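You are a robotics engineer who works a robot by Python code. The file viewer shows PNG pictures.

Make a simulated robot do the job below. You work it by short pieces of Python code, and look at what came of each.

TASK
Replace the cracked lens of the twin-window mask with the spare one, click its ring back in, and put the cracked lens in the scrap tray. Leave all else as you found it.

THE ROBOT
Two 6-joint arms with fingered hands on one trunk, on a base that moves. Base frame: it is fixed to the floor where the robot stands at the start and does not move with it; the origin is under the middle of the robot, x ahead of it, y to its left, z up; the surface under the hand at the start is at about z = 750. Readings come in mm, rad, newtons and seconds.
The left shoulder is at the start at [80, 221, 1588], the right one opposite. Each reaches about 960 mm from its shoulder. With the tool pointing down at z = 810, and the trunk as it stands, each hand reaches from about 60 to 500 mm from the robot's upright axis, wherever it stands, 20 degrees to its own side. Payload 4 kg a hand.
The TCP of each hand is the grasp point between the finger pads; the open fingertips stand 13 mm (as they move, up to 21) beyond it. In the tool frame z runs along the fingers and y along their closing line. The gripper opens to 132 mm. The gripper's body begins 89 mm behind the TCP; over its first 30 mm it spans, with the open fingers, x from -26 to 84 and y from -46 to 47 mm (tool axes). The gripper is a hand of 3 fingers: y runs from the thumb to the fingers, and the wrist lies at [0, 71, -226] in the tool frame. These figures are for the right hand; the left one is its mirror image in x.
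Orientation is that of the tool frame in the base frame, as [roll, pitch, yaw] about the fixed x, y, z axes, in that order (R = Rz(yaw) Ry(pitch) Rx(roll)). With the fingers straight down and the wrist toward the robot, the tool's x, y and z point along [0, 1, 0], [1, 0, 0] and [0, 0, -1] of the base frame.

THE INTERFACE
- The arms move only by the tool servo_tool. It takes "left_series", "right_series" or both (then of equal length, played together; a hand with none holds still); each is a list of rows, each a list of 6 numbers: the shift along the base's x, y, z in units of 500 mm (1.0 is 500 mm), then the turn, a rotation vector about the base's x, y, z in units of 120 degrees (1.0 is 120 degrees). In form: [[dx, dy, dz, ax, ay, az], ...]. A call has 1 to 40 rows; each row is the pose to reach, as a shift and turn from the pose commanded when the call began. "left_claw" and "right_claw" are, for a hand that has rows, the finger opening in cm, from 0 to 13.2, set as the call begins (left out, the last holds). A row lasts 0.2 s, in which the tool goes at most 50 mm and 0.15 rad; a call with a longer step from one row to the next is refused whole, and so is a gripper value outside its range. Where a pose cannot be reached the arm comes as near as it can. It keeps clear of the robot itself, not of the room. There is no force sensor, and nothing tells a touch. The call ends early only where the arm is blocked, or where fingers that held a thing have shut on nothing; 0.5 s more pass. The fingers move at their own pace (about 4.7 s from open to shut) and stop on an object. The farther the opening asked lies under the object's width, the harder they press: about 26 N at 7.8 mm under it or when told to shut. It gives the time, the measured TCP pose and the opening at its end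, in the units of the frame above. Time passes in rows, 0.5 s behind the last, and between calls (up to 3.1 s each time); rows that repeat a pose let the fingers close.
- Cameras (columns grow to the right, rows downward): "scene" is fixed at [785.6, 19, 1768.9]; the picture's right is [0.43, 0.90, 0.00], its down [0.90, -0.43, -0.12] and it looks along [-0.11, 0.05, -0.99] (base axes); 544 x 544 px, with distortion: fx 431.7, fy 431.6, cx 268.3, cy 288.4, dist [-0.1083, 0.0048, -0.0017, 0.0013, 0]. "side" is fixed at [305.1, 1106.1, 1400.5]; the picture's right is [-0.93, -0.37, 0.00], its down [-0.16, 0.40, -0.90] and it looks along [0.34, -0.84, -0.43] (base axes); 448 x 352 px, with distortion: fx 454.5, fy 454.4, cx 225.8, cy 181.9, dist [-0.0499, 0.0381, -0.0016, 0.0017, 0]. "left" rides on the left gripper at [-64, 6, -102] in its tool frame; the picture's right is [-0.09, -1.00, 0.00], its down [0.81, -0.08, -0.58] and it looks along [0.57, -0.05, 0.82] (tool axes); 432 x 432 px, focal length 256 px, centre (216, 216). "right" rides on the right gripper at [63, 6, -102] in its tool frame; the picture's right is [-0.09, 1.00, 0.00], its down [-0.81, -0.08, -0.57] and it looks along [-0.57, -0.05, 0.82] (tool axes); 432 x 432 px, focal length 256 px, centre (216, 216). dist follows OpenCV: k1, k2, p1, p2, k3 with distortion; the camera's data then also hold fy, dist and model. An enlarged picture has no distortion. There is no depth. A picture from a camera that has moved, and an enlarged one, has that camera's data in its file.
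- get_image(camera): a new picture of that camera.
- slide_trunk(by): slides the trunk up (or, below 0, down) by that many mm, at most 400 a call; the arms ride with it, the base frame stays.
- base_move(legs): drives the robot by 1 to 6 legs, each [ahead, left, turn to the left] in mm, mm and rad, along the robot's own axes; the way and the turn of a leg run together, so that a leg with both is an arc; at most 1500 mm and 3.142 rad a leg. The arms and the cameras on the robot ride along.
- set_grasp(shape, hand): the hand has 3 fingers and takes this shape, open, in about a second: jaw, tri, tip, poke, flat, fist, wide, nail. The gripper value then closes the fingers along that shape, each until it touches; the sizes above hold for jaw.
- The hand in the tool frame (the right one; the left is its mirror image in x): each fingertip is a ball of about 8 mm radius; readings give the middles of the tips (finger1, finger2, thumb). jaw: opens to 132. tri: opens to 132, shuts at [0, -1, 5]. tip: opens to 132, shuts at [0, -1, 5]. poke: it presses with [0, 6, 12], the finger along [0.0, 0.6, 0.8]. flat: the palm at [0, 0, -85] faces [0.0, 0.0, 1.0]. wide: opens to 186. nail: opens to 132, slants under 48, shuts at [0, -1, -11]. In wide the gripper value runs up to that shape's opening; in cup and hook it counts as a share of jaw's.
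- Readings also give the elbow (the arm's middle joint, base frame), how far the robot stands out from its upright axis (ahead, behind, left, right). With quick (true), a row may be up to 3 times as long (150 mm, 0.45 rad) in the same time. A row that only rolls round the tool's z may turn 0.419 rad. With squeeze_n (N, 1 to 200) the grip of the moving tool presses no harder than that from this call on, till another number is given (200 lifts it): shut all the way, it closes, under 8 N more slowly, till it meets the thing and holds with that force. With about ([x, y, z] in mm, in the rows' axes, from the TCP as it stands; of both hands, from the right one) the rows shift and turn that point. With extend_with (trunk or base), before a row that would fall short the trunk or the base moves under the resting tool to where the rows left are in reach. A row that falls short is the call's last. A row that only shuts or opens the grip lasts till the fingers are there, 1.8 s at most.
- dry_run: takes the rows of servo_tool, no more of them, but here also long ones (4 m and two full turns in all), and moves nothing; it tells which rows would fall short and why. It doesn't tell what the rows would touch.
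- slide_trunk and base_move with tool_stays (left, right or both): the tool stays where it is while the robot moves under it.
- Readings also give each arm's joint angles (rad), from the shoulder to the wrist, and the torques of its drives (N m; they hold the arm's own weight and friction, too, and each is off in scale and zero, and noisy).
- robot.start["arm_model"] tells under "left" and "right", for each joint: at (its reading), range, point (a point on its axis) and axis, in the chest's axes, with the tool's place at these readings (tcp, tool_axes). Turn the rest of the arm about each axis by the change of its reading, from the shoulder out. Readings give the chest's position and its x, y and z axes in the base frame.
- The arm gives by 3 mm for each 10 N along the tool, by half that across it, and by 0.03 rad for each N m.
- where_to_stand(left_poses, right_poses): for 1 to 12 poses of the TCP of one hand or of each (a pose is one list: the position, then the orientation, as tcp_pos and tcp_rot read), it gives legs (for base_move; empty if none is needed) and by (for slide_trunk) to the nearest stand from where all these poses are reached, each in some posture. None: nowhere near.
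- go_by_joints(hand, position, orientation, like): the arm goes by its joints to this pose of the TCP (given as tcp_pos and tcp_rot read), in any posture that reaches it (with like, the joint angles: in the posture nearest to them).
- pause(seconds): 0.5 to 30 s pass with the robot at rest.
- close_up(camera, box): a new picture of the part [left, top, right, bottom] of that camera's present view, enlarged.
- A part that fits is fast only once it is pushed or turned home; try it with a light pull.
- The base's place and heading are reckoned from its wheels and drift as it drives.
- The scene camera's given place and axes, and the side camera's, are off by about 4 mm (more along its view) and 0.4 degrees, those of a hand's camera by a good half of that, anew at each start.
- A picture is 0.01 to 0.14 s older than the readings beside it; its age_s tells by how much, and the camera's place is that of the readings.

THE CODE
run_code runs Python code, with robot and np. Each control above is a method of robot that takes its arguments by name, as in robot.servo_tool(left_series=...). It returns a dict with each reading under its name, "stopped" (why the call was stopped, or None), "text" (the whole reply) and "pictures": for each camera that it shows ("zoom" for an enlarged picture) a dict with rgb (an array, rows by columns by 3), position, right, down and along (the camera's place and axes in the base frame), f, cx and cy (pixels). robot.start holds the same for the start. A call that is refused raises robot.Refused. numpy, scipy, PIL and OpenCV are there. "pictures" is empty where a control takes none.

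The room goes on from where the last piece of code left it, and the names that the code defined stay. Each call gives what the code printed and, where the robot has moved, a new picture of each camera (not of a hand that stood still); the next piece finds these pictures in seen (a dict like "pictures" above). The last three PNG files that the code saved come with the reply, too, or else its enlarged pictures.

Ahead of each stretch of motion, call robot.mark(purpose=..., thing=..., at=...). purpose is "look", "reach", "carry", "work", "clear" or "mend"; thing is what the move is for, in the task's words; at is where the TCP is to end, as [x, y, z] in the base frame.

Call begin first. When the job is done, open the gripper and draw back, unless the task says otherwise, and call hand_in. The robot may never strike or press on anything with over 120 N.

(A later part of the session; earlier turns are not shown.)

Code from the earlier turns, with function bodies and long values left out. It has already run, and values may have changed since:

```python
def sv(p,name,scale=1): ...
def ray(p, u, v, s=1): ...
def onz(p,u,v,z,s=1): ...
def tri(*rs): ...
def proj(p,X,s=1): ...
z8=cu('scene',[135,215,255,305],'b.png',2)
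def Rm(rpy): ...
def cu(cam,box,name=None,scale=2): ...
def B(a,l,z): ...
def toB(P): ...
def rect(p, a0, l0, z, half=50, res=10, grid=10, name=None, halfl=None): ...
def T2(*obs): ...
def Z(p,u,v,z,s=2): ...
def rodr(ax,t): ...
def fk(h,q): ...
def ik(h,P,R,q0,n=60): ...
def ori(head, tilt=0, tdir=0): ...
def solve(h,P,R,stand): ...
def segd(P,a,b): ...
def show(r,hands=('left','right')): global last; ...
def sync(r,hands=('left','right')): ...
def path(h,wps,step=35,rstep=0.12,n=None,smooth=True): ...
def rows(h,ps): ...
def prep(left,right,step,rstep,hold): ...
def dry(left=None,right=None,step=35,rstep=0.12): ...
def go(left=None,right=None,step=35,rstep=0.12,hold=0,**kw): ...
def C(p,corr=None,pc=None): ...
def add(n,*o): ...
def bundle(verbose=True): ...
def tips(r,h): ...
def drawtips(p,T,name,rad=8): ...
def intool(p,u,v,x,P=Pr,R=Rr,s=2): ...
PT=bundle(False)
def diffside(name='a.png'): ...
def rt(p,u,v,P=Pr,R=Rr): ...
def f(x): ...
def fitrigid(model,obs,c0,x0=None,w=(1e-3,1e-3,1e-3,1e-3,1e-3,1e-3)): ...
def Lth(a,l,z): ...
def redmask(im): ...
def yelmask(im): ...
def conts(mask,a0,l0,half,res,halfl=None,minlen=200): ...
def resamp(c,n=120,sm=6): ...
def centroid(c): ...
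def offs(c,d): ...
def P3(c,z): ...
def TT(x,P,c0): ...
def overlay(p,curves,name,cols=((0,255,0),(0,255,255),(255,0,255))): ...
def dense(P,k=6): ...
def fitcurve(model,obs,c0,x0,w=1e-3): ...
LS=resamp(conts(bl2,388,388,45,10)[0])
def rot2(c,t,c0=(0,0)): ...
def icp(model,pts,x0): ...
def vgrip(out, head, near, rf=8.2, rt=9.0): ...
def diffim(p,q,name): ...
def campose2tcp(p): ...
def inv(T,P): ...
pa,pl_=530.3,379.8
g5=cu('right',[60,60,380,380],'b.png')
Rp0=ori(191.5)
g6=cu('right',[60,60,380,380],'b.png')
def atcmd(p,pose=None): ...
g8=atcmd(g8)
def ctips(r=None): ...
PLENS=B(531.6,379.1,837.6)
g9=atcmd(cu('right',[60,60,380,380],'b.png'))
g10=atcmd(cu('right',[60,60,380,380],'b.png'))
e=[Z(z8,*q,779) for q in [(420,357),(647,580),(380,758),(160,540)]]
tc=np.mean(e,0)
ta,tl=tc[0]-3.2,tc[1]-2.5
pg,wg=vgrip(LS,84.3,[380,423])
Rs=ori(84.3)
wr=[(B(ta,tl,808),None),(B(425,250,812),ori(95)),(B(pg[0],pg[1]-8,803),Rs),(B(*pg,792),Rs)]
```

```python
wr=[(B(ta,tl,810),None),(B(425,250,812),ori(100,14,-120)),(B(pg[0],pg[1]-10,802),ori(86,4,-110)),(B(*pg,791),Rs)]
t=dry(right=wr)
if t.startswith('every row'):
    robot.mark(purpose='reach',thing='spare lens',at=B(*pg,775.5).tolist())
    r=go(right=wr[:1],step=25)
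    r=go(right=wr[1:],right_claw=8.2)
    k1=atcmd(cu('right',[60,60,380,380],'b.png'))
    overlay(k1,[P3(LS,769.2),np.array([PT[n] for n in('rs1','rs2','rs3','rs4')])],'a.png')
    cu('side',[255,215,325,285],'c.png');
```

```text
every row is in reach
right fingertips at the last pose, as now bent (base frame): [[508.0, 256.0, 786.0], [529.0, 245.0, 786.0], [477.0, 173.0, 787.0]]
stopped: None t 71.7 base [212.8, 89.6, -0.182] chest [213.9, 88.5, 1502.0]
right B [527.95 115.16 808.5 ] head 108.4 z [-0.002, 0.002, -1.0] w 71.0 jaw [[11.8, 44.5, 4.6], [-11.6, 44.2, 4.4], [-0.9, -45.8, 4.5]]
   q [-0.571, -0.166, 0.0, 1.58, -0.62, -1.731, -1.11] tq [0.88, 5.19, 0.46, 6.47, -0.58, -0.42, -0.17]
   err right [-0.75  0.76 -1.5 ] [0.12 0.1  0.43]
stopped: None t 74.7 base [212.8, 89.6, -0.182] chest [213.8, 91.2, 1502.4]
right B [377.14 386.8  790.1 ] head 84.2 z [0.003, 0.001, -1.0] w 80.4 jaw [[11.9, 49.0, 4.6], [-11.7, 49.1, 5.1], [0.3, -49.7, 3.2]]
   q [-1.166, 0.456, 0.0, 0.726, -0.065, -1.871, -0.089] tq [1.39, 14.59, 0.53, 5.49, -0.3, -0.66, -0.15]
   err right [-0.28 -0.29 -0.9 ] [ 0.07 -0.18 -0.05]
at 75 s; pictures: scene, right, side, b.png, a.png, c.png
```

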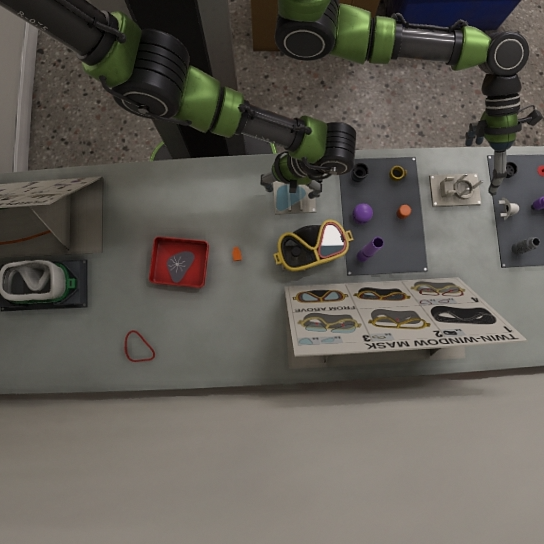

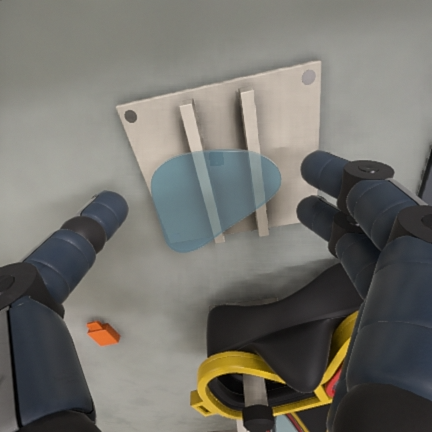

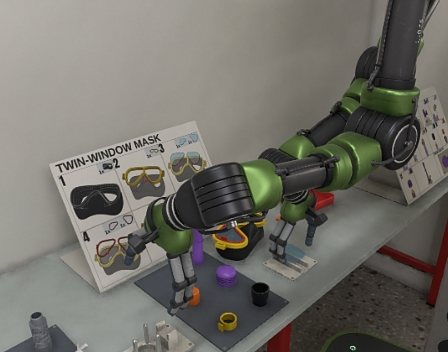

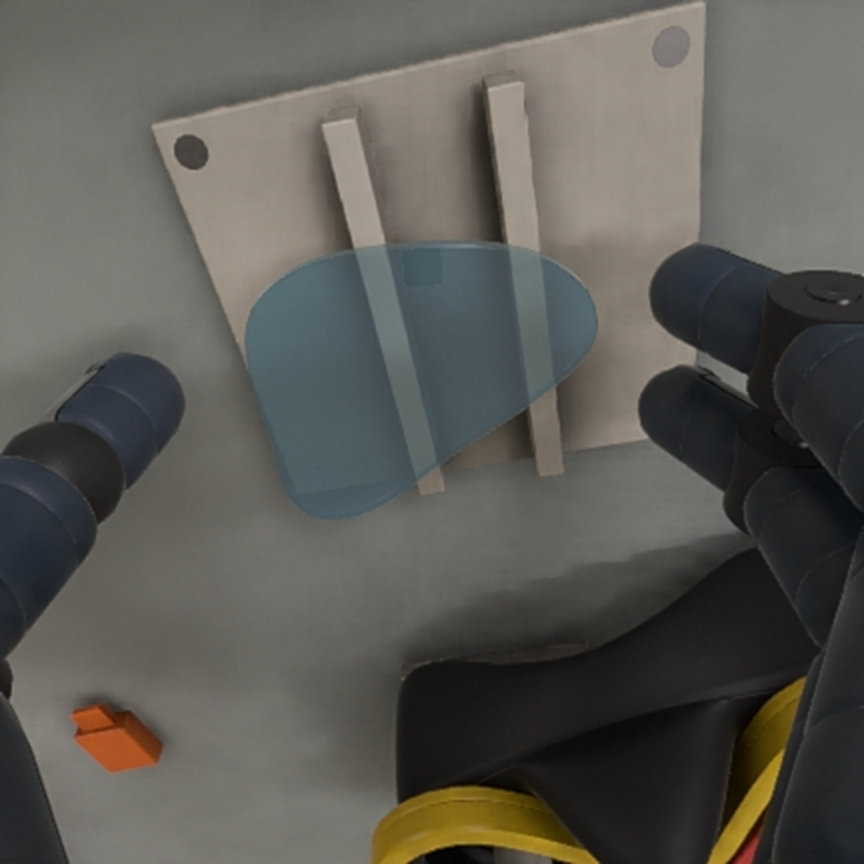

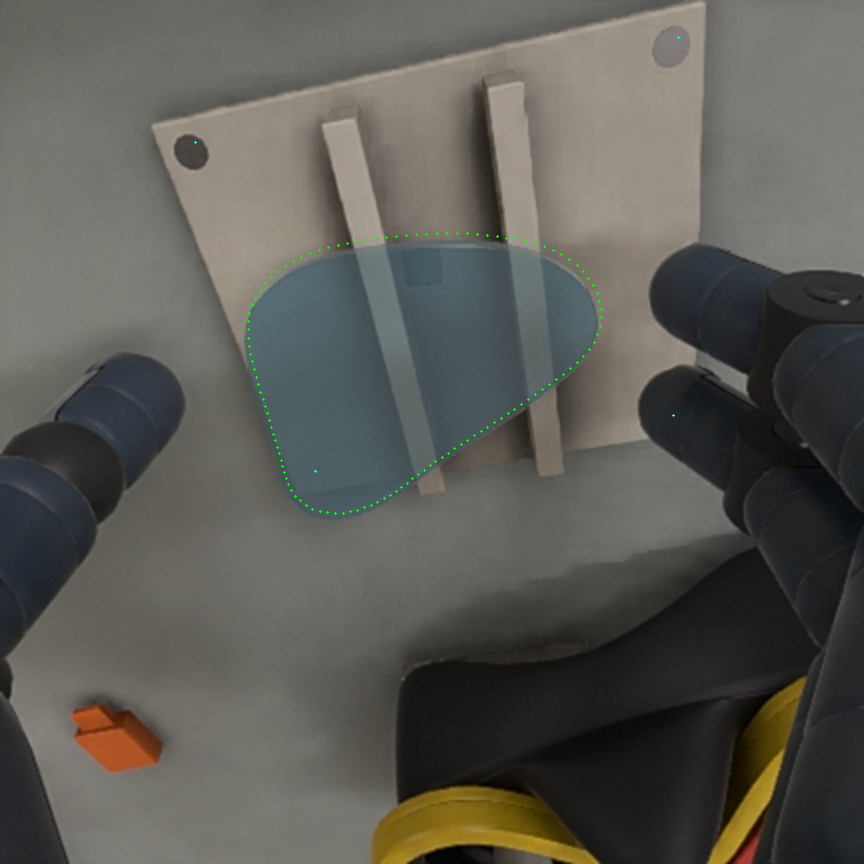

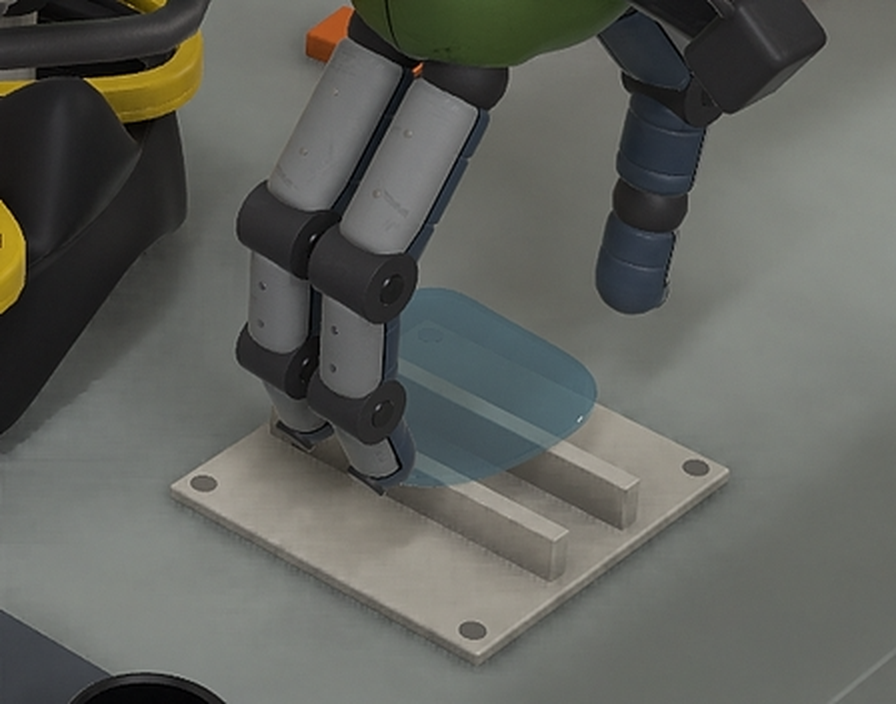

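```python
cS=B(*centroid(LS),769.2);LS3=P3(LS,769.2)
W=np.array([1e-3,1e-3,1e-3,3,3,1e-3])
xk=fitcurve(LS3,[(k1,[(245,350),(262,295),(330,256),(440,243),(540,254),(590,297),(597,335),(555,387),(470,442),(390,501),(335,519),(292,498),(265,425)])],cS,[.1,.1,.1,0,0,.1],W)
xg=fitcurve(LS3,[(g9,[(250,330),(320,292),(400,276),(480,273),(560,287),(627,360),(590,430),(525,466),(450,514),(380,560),(325,571),(285,548),(255,460)])],cS,[147,6,64,0,0,107],W)
ref=Rp0.T@(TT(xg,cS,cS)-PLENS);print('lens centre in tool',ref,'head-rel',191.5-xg[5])
Rs2=ori(191.5-xg[5]+xk[5]);print(toB(TT(xk,cS,cS)-Rs2@ref))
```

```text
[ 1.42 -0.81  0.65  0.01  0.02  0.13] [0.29 0.23 0.01 0.09 0.19 0.25 0.19 0.32 0.35 0.11 0.18 0.29 0.3 ]
[146.31   5.84  64.93   0.02   0.01 107.25] [0.2  0.09 0.27 0.27 0.12 0.59 0.89 0.23 0.09 0.1  0.05 0.18 0.22]
lens centre in tool [-9.09 -2.36  3.47] head-rel 84.25351421956829
[378.4  385.07 773.32]
at 75 s; pictures: none, as the robot has not moved
```

```python
PS=B(378.3,385.4,773.8)
r=go(right=[(PS+B(0,0,4),Rs),(PS,Rs)],step=14)
k2=atcmd(cu('right',[60,60,380,380]));diffim(g9,k2,'a.png')
```

```text
stopped: None t 75.6 base [212.8, 89.6, -0.182] chest [213.6, 90.7, 1502.4]
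right B [378.51 387.16 774.2 ] head 84.3 z [0.003, 0.001, -1.0] w 80.4 jaw [[11.9, 49.0, 4.6], [-11.7, 49.1, 5.1], [0.3, -49.7, 3.2]]
   q [-1.162, 0.511, 0.0, 0.571, -0.066, -1.773, -0.086] tq [0.91, 15.7, 0.41, 5.13, -0.22, -0.55, -0.09]
   err right [0.21 1.76 0.4 ] [ 0.07 -0.18  0.  ]
at 76 s; pictures: scene, right, side, a.png
```

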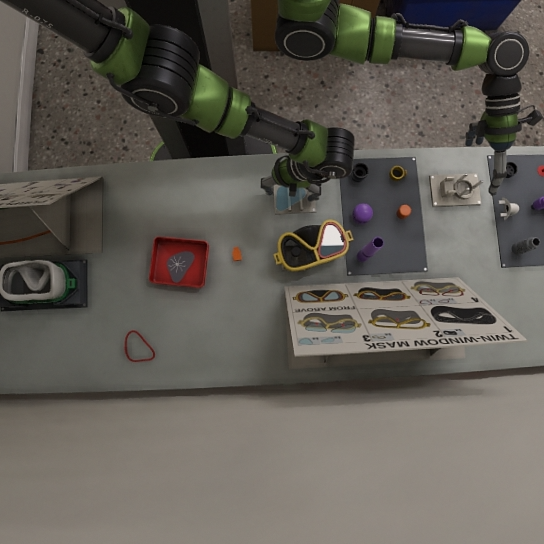

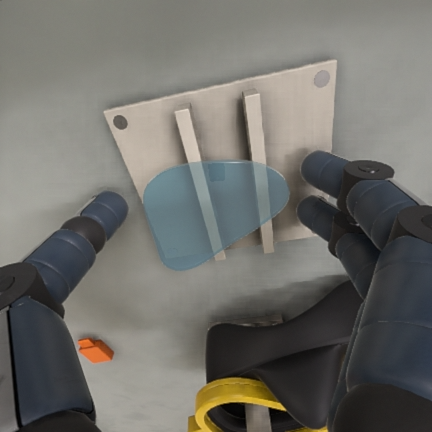

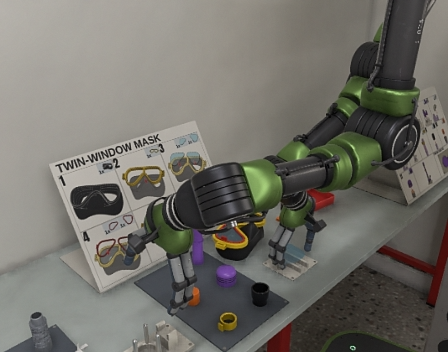

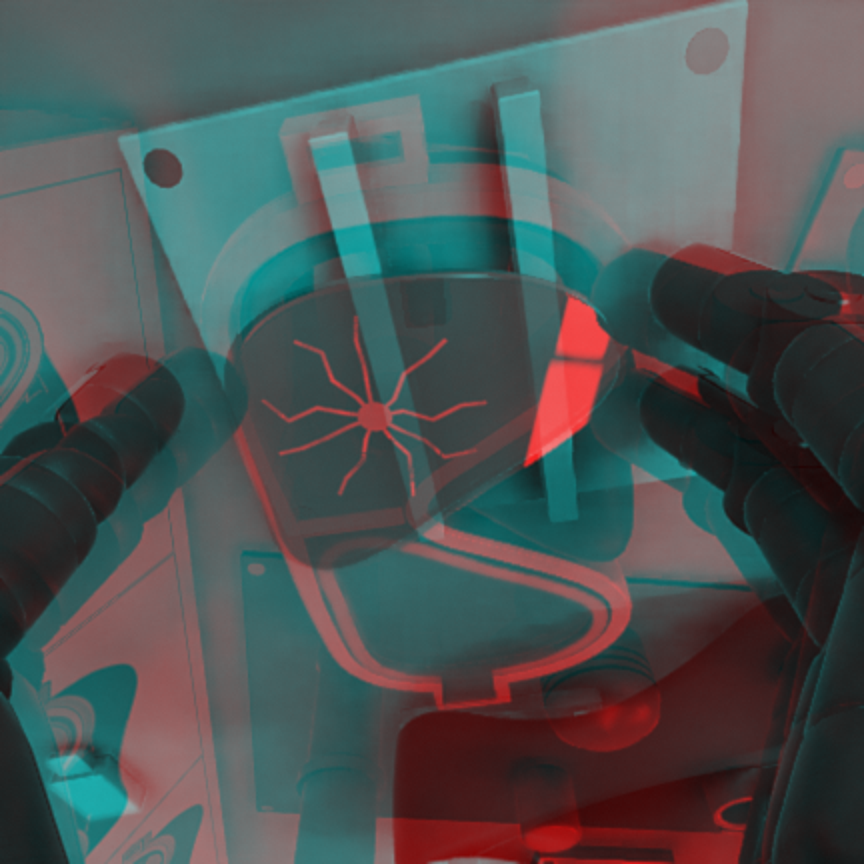

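```python
r=go(right=[(PS,None)],hold=2,right_claw=5.0,squeeze_n=8)
k3=atcmd(cu('right',[60,60,380,380],'b.png'))
if 57<r['right_gripper_width']<66:
    robot.mark(purpose='carry',thing='spare lens',at=PLENS.tolist())
    r=go(right=[(PS+B(0,0,6),None),(PS+B(0,0,24),None)],step=18)
    k4=atcmd(cu('right',[60,60,380,380],'c.png'));diffim(k3,k4,'a.png')
```

```text
stopped: None t 76.9 base [212.8, 89.6, -0.182] chest [213.7, 90.8, 1502.4]
right B [378.53 387.38 774.2 ] head 84.3 z [0.003, 0.001, -1.0] w 60.8 jaw [[12.4, 37.4, 4.7], [-11.9, 38.7, 4.8], [0.3, -38.3, 4.5]]
   q [-1.162, 0.511, 0.0, 0.571, -0.066, -1.773, -0.086] tq [1.13, 15.45, 0.16, 5.25, -0.2, -0.64, -0.08]
   err right [0.23 1.98 0.4 ] [ 0.07 -0.18  0.  ]
stopped: None t 78.0 base [212.8, 89.6, -0.182] chest [213.6, 90.8, 1502.4]
right B [378.11 387.86 798.  ] head 84.3 z [0.003, 0.002, -1.0] w 60.8 jaw [[12.4, 37.4, 4.7], [-11.9, 38.7, 4.8], [0.3, -38.3, 4.5]]
   q [-1.162, 0.438, 0.0, 0.778, -0.068, -1.906, -0.096] tq [0.96, 14.81, 0.3, 5.81, -0.23, -0.76, -0.07]
   err right [-0.19  2.46  0.2 ] [ 0.13 -0.19  0.  ]
at 78 s; pictures: scene, right, side, b.png, c.png, a.png
```

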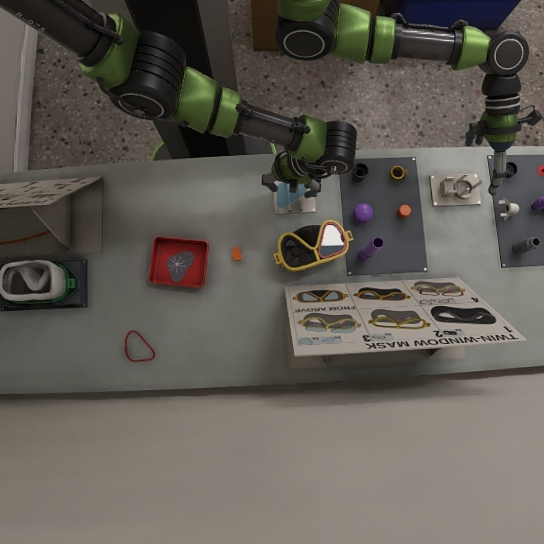

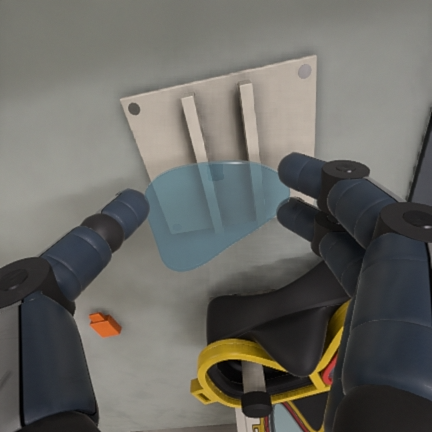

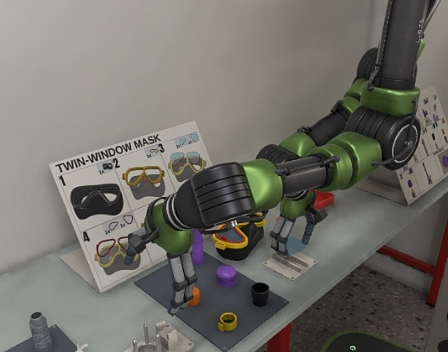

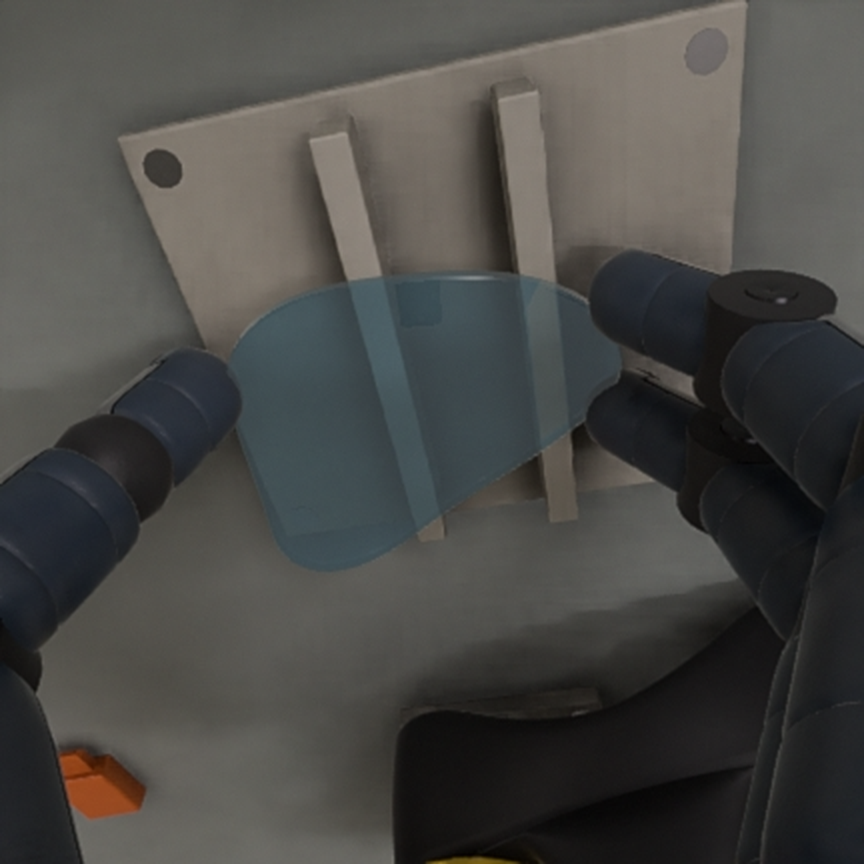

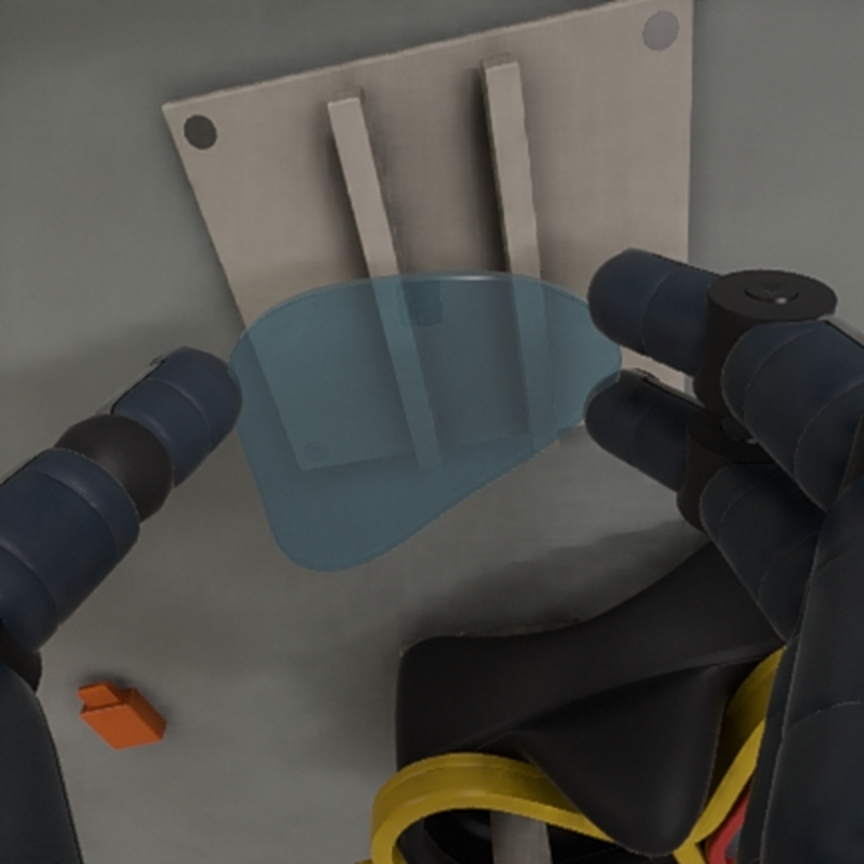

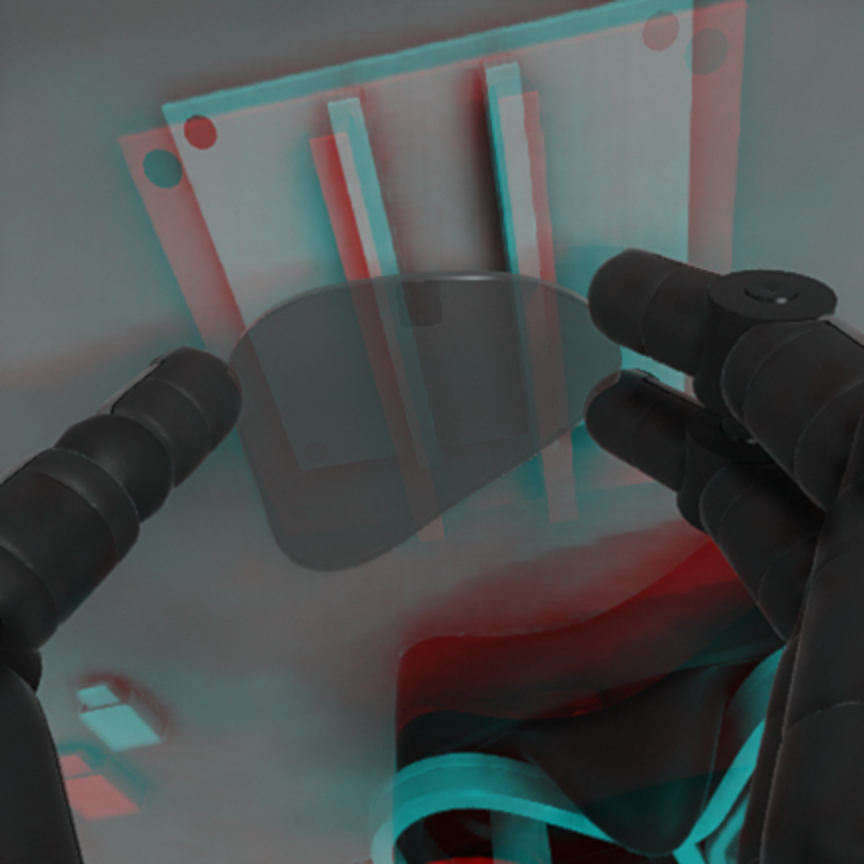

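```python
wr=[(B(382,383,825),ori(115,8,-120)),(B(415,380,860),ori(155,4,-120)),(B(515,379,862),ori(188)),(PLENS+B(0,0,14),Rp0),(PLENS+B(0,0,4),Rp0)]
t=dry(right=wr)
if t.startswith('every row'):
    r=go(right=wr)
    k5=atcmd(cu('right',[60,60,380,380],'b.png'));diffim(g8,k5,'a.png')
```

```text
every row is in reach
right fingertips at the last pose, as now bent (base frame): [[597.0, 140.0, 837.0], [601.0, 164.0, 837.0], [675.0, 137.0, 838.0]]
stopped: None t 82.1 base [212.8, 89.6, -0.182] chest [213.8, 89.6, 1501.0]
right B [532.52 378.41 841.9 ] head -168.5 z [0.001, 0.003, -1.0] w 60.8 jaw [[12.4, 37.4, 4.7], [-11.9, 38.7, 4.8], [0.3, -38.3, 4.5]]
   q [-0.942, 0.166, 0.0, 1.309, -0.625, -1.108, -2.007] tq [1.12, 11.19, 0.7, 6.83, -0.66, 0.19, -0.05]
   err right [ 0.92 -0.69  0.3 ] [ 0.19 -0.06  0.02]
at 82 s; pictures: scene, right, side, b.png, a.png
```

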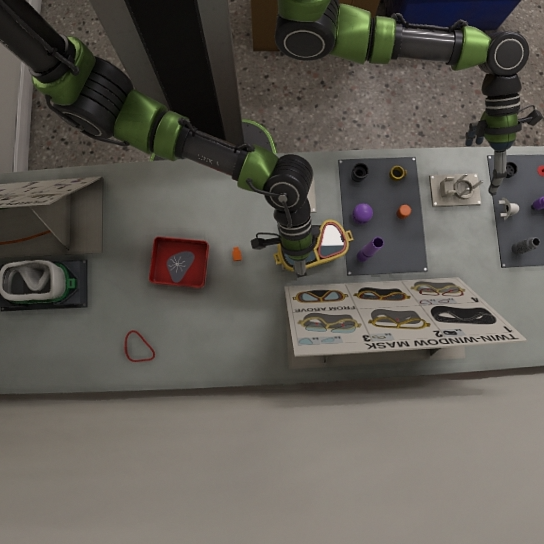

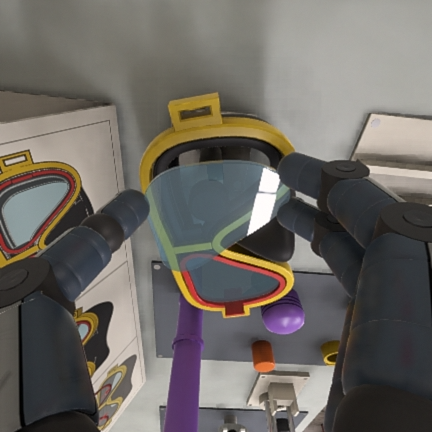

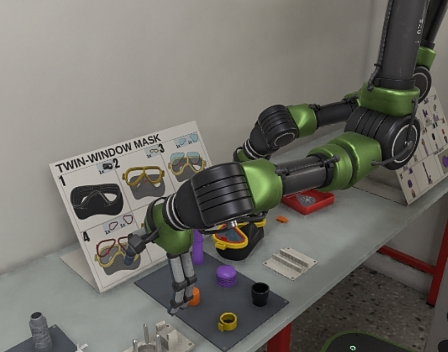

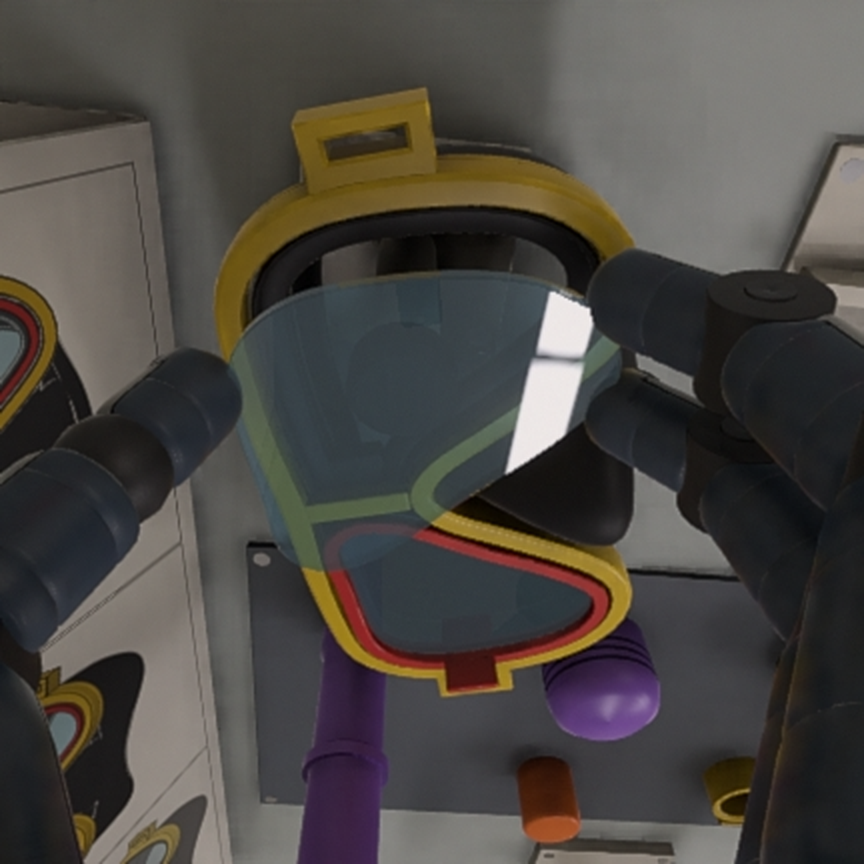

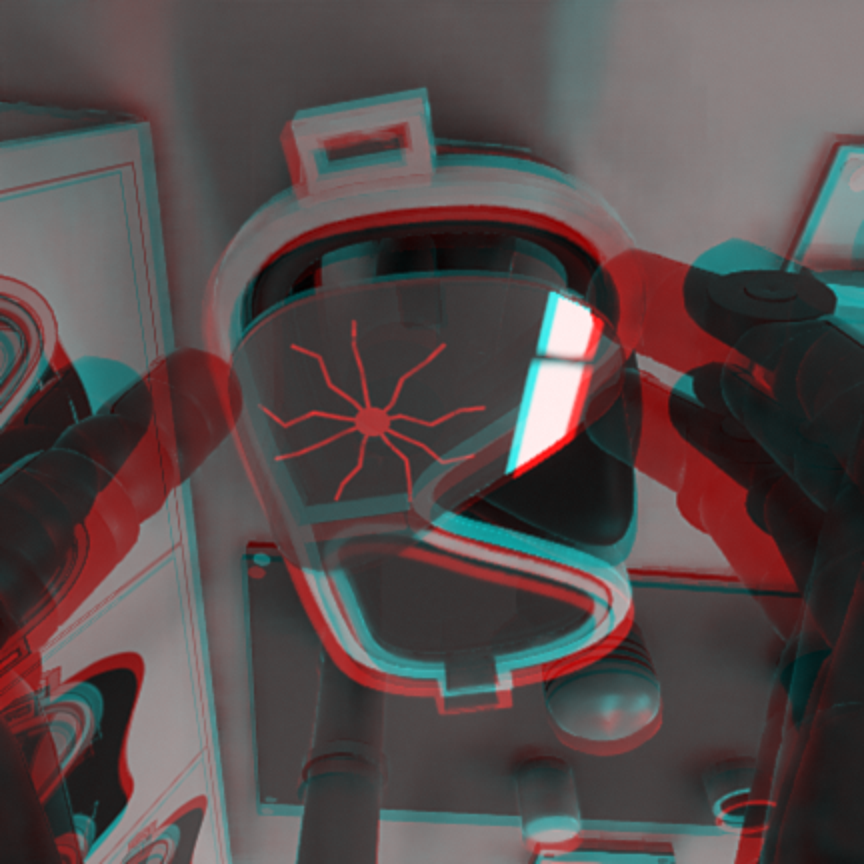

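```python
PL2=PLENS+B(-0.8,0,0)
r=go(right=[(PL2,None)],step=2.1)
k6=atcmd(cu('right',[60,60,380,380]));diffim(g9,k6,'a.png')
cu('left',[190,330,310,432],'c.png');
```

```text
stopped: None t 83.1 base [212.8, 89.6, -0.182] chest [214.0, 89.6, 1501.0]
right B [531.89 379.13 837.5 ] head -168.5 z [0.001, 0.003, -1.0] w 60.8 jaw [[12.4, 37.4, 4.7], [-11.9, 38.7, 4.8], [0.3, -38.3, 4.5]]
   q [-0.946, 0.168, 0.0, 1.293, -0.63, -1.098, -1.997] tq [1.51, 11.98, 0.49, 6.73, -0.61, 0.14, -0.08]
   err right [ 1.09  0.03 -0.1 ] [ 0.19 -0.06  0.02]
at 83 s; pictures: scene, right, side, a.png, c.png
```

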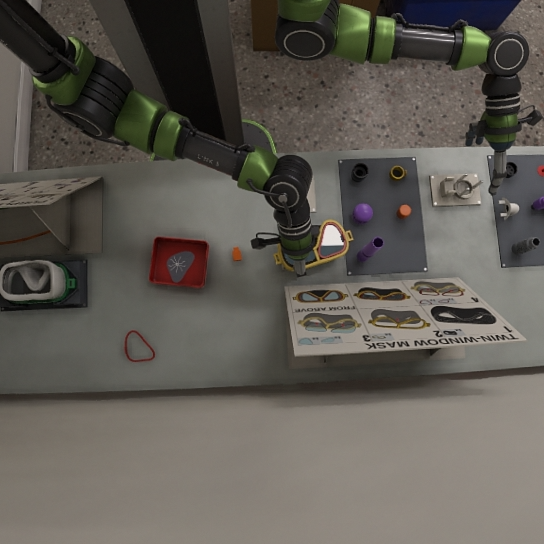

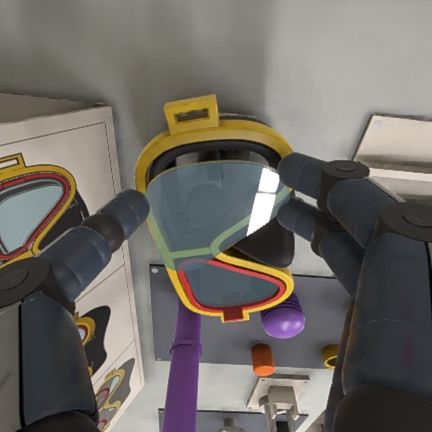

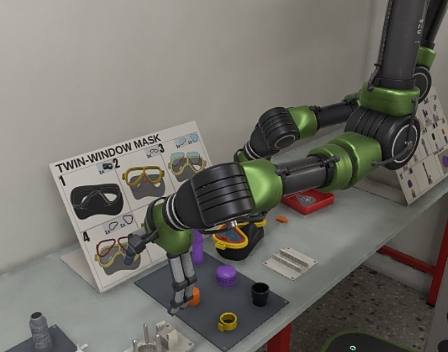

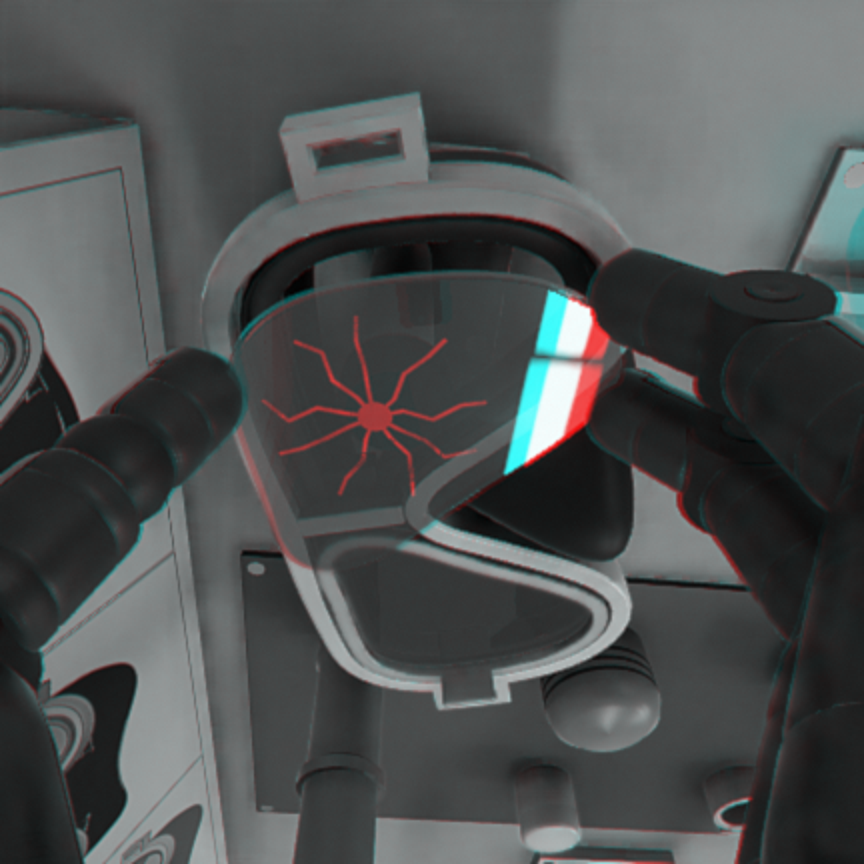

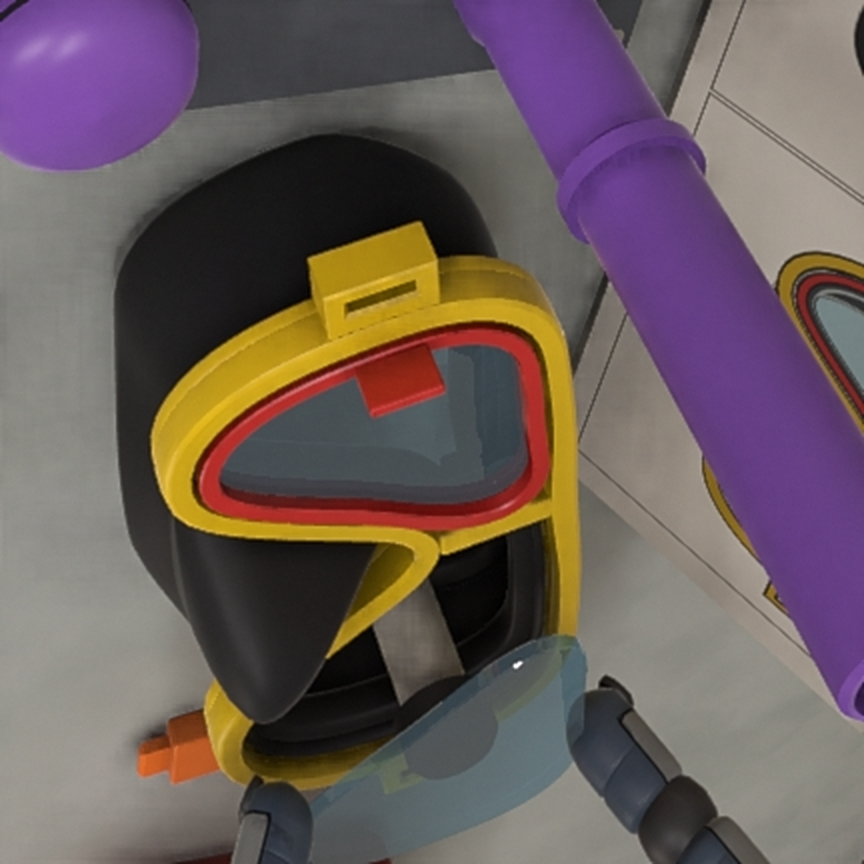

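```python
robot.mark(purpose='clear',thing='spare lens',at=PL2.tolist())
r=go(right=[(PL2,None)],hold=1,right_claw=9.6)
k7=atcmd(cu('right',[60,60,380,380],'b.png'));diffim(g8,k7,'a.png')
```

```text
stopped: None t 84.6 base [212.8, 89.6, -0.182] chest [214.0, 89.6, 1501.0]
right B [531.76 379.18 837.7 ] head -168.5 z [0.001, 0.003, -1.0] w 94.1 jaw [[12.7, 56.2, 5.1], [-11.4, 55.3, 4.6], [-0.3, -57.0, 3.9]]
   q [-0.946, 0.168, 0.0, 1.295, -0.63, -1.098, -1.995] tq [0.98, 11.72, 0.58, 7.08, -0.57, 0.07, -0.11]
   err right [0.96 0.08 0.1 ] [ 0.19 -0.06  0.02]
at 85 s; pictures: scene, right, side, b.png, a.png
```

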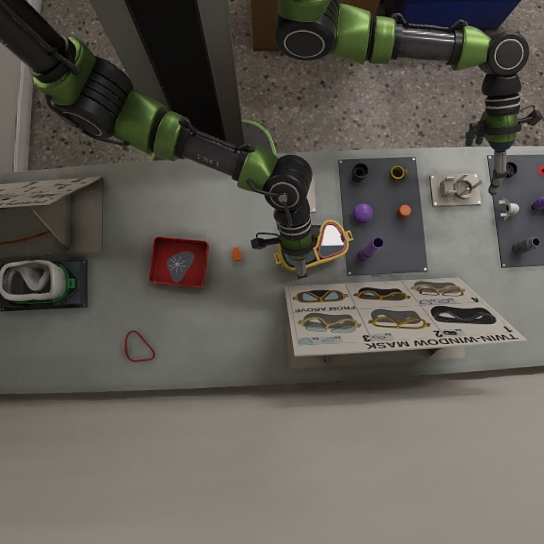

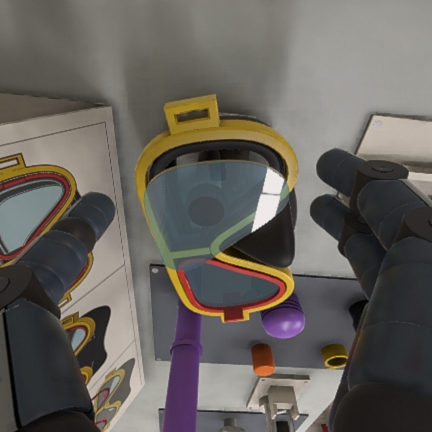

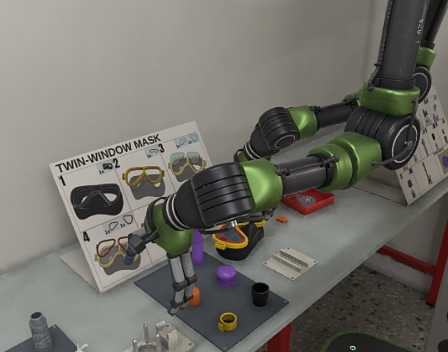

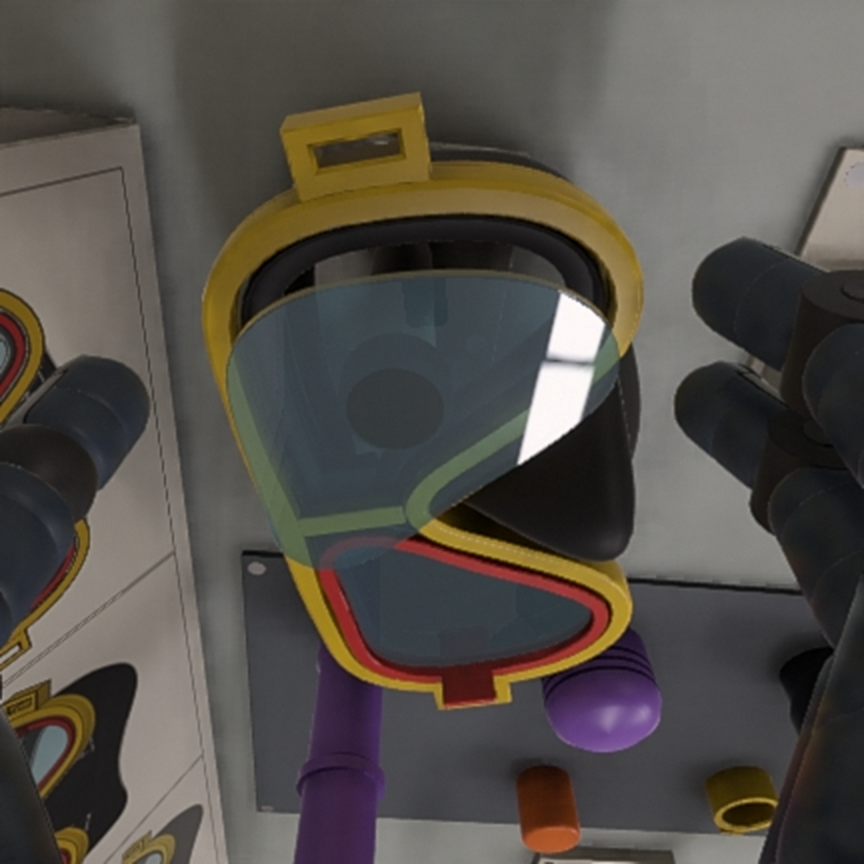

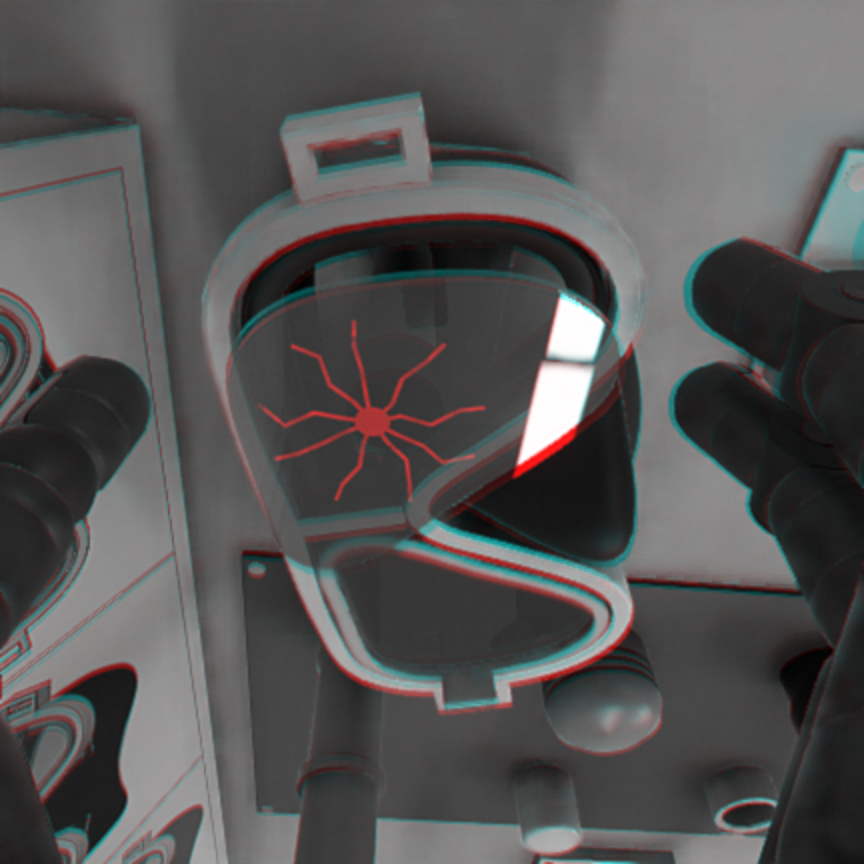

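```python
PM=B(pa-0.6,pl_,811.2)
robot.mark(purpose='reach',thing='twin-window mask',at=PM.tolist())
r=go(right=[(PM+B(0,0,13),None),(PM,None)],step=13.5)
r=go(right=[(PM,None)],hold=3,right_claw=7.0,squeeze_n=200)
k8=atcmd(cu('right',[60,60,380,380],'b.png'));diffim(g6,k8,'a.png')
```

```text
stopped: None t 85.6 base [212.8, 89.6, -0.182] chest [214.0, 89.7, 1501.0]
right B [529.92 380.47 809.5 ] head -168.5 z [0.001, 0.003, -1.0] w 94.1 jaw [[12.7, 56.2, 5.1], [-11.4, 55.3, 4.6], [-0.3, -57.0, 3.9]]
   q [-0.951, 0.192, 0.0, 1.18, -0.661, -1.03, -1.93] tq [1.17, 11.8, 0.22, 6.49, -0.66, 0.12, -0.07]
   err right [ 0.22  0.67 -1.7 ] [ 0.19 -0.06  0.02]
stopped: None t 86.9 base [212.8, 89.6, -0.182] chest [214.1, 89.7, 1501.0]
right B [529.95 380.16 809.2 ] head -168.5 z [0.001, 0.003, -1.0] w 77.2 jaw [[11.6, 49.8, 5.7], [-11.9, 48.3, 4.7], [-0.2, -46.3, 4.3]]
   q [-0.951, 0.192, 0.0, 1.18, -0.663, -1.03, -1.929] tq [0.91, 11.78, 0.47, 6.64, -0.49, 0.06, -0.13]
   err right [ 0.25  0.36 -2.  ] [ 0.19 -0.06  0.02]
at 87 s; pictures: scene, right, side, b.png, a.png
```

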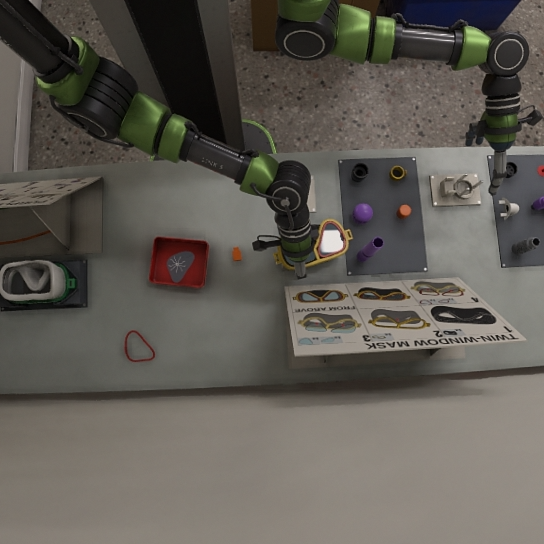

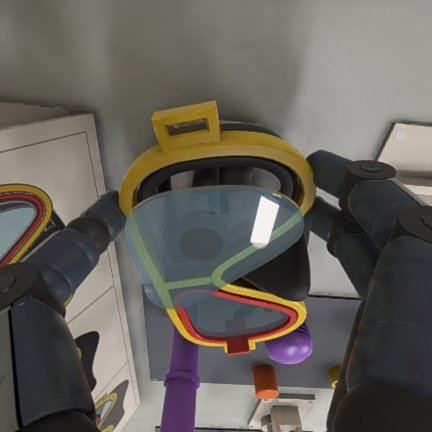

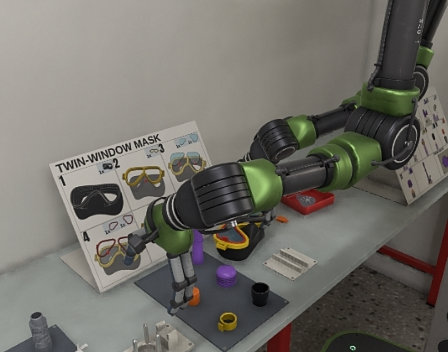

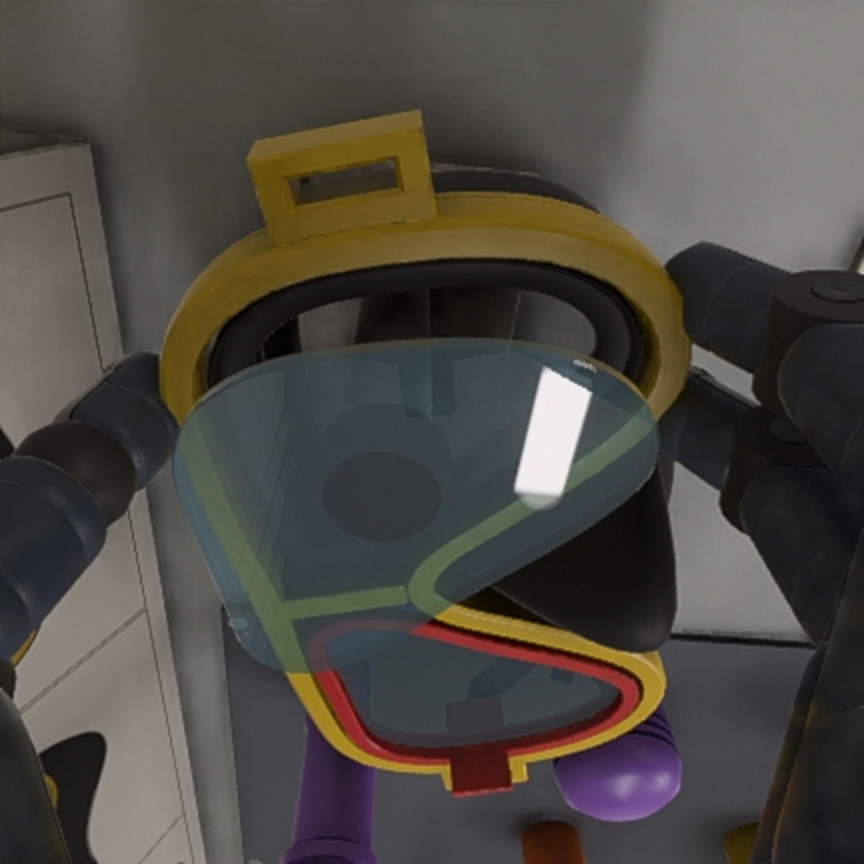

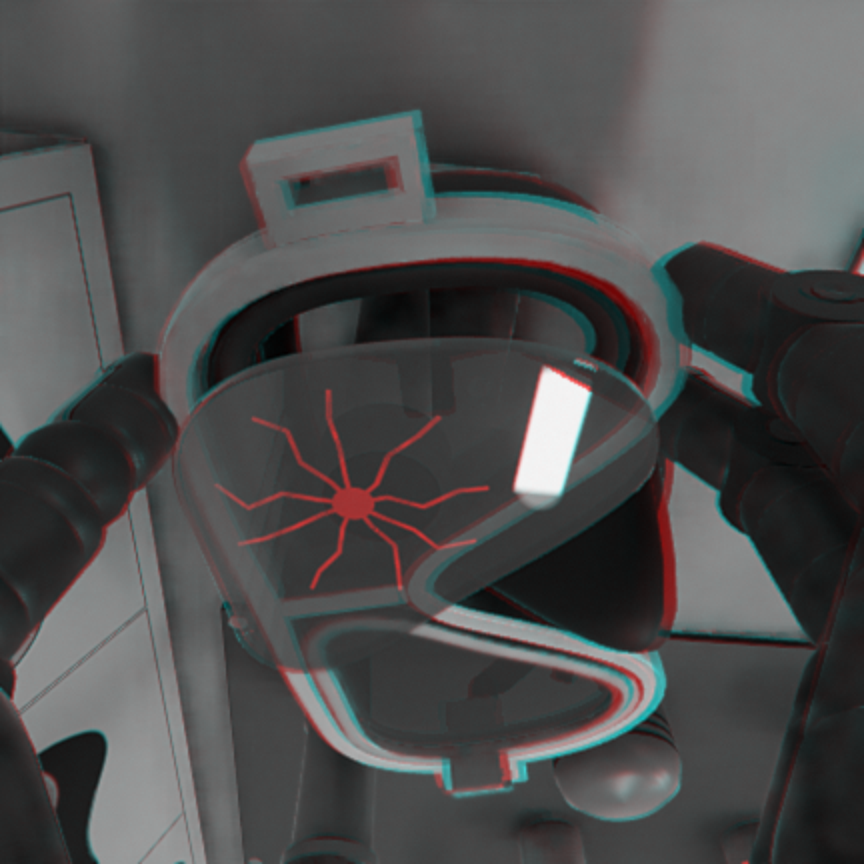

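```python
robot.mark(purpose='work',thing='spare lens',at=B(pa+1.3,pl_+0.6,840).tolist())
r=go(right=[(B(pa,pl_+0.2,815),ori(191.3,1,-75)),(B(pa+1.3,pl_+0.6,820),ori(191.2,2,-75)),(B(pa+1.3,pl_+0.6,824),None)])
k9=atcmd(cu('right',[60,60,380,380],'b.png'));diffim(g5,k9,'a.png')
```

```text
stopped: None t 88.3 base [212.8, 89.6, -0.182] chest [214.0, 89.6, 1501.0]
right B [532.82 380.28 823.8 ] head -168.5 z [-0.012, 0.033, -0.999] w 77.6 jaw [[11.6, 49.8, 5.7], [-11.9, 48.3, 4.7], [-0.2, -46.3, 4.3]]
   q [-0.932, 0.166, 0.0, 1.257, -0.621, -1.04, -1.969] tq [1.32, 11.63, 0.57, 7.26, -0.54, 0.1, -0.1]
   err right [ 1.22 -0.12 -0.2 ] [-0.03  0.19  0.32]
at 88 s; pictures: scene, right, side, b.png, a.png
```

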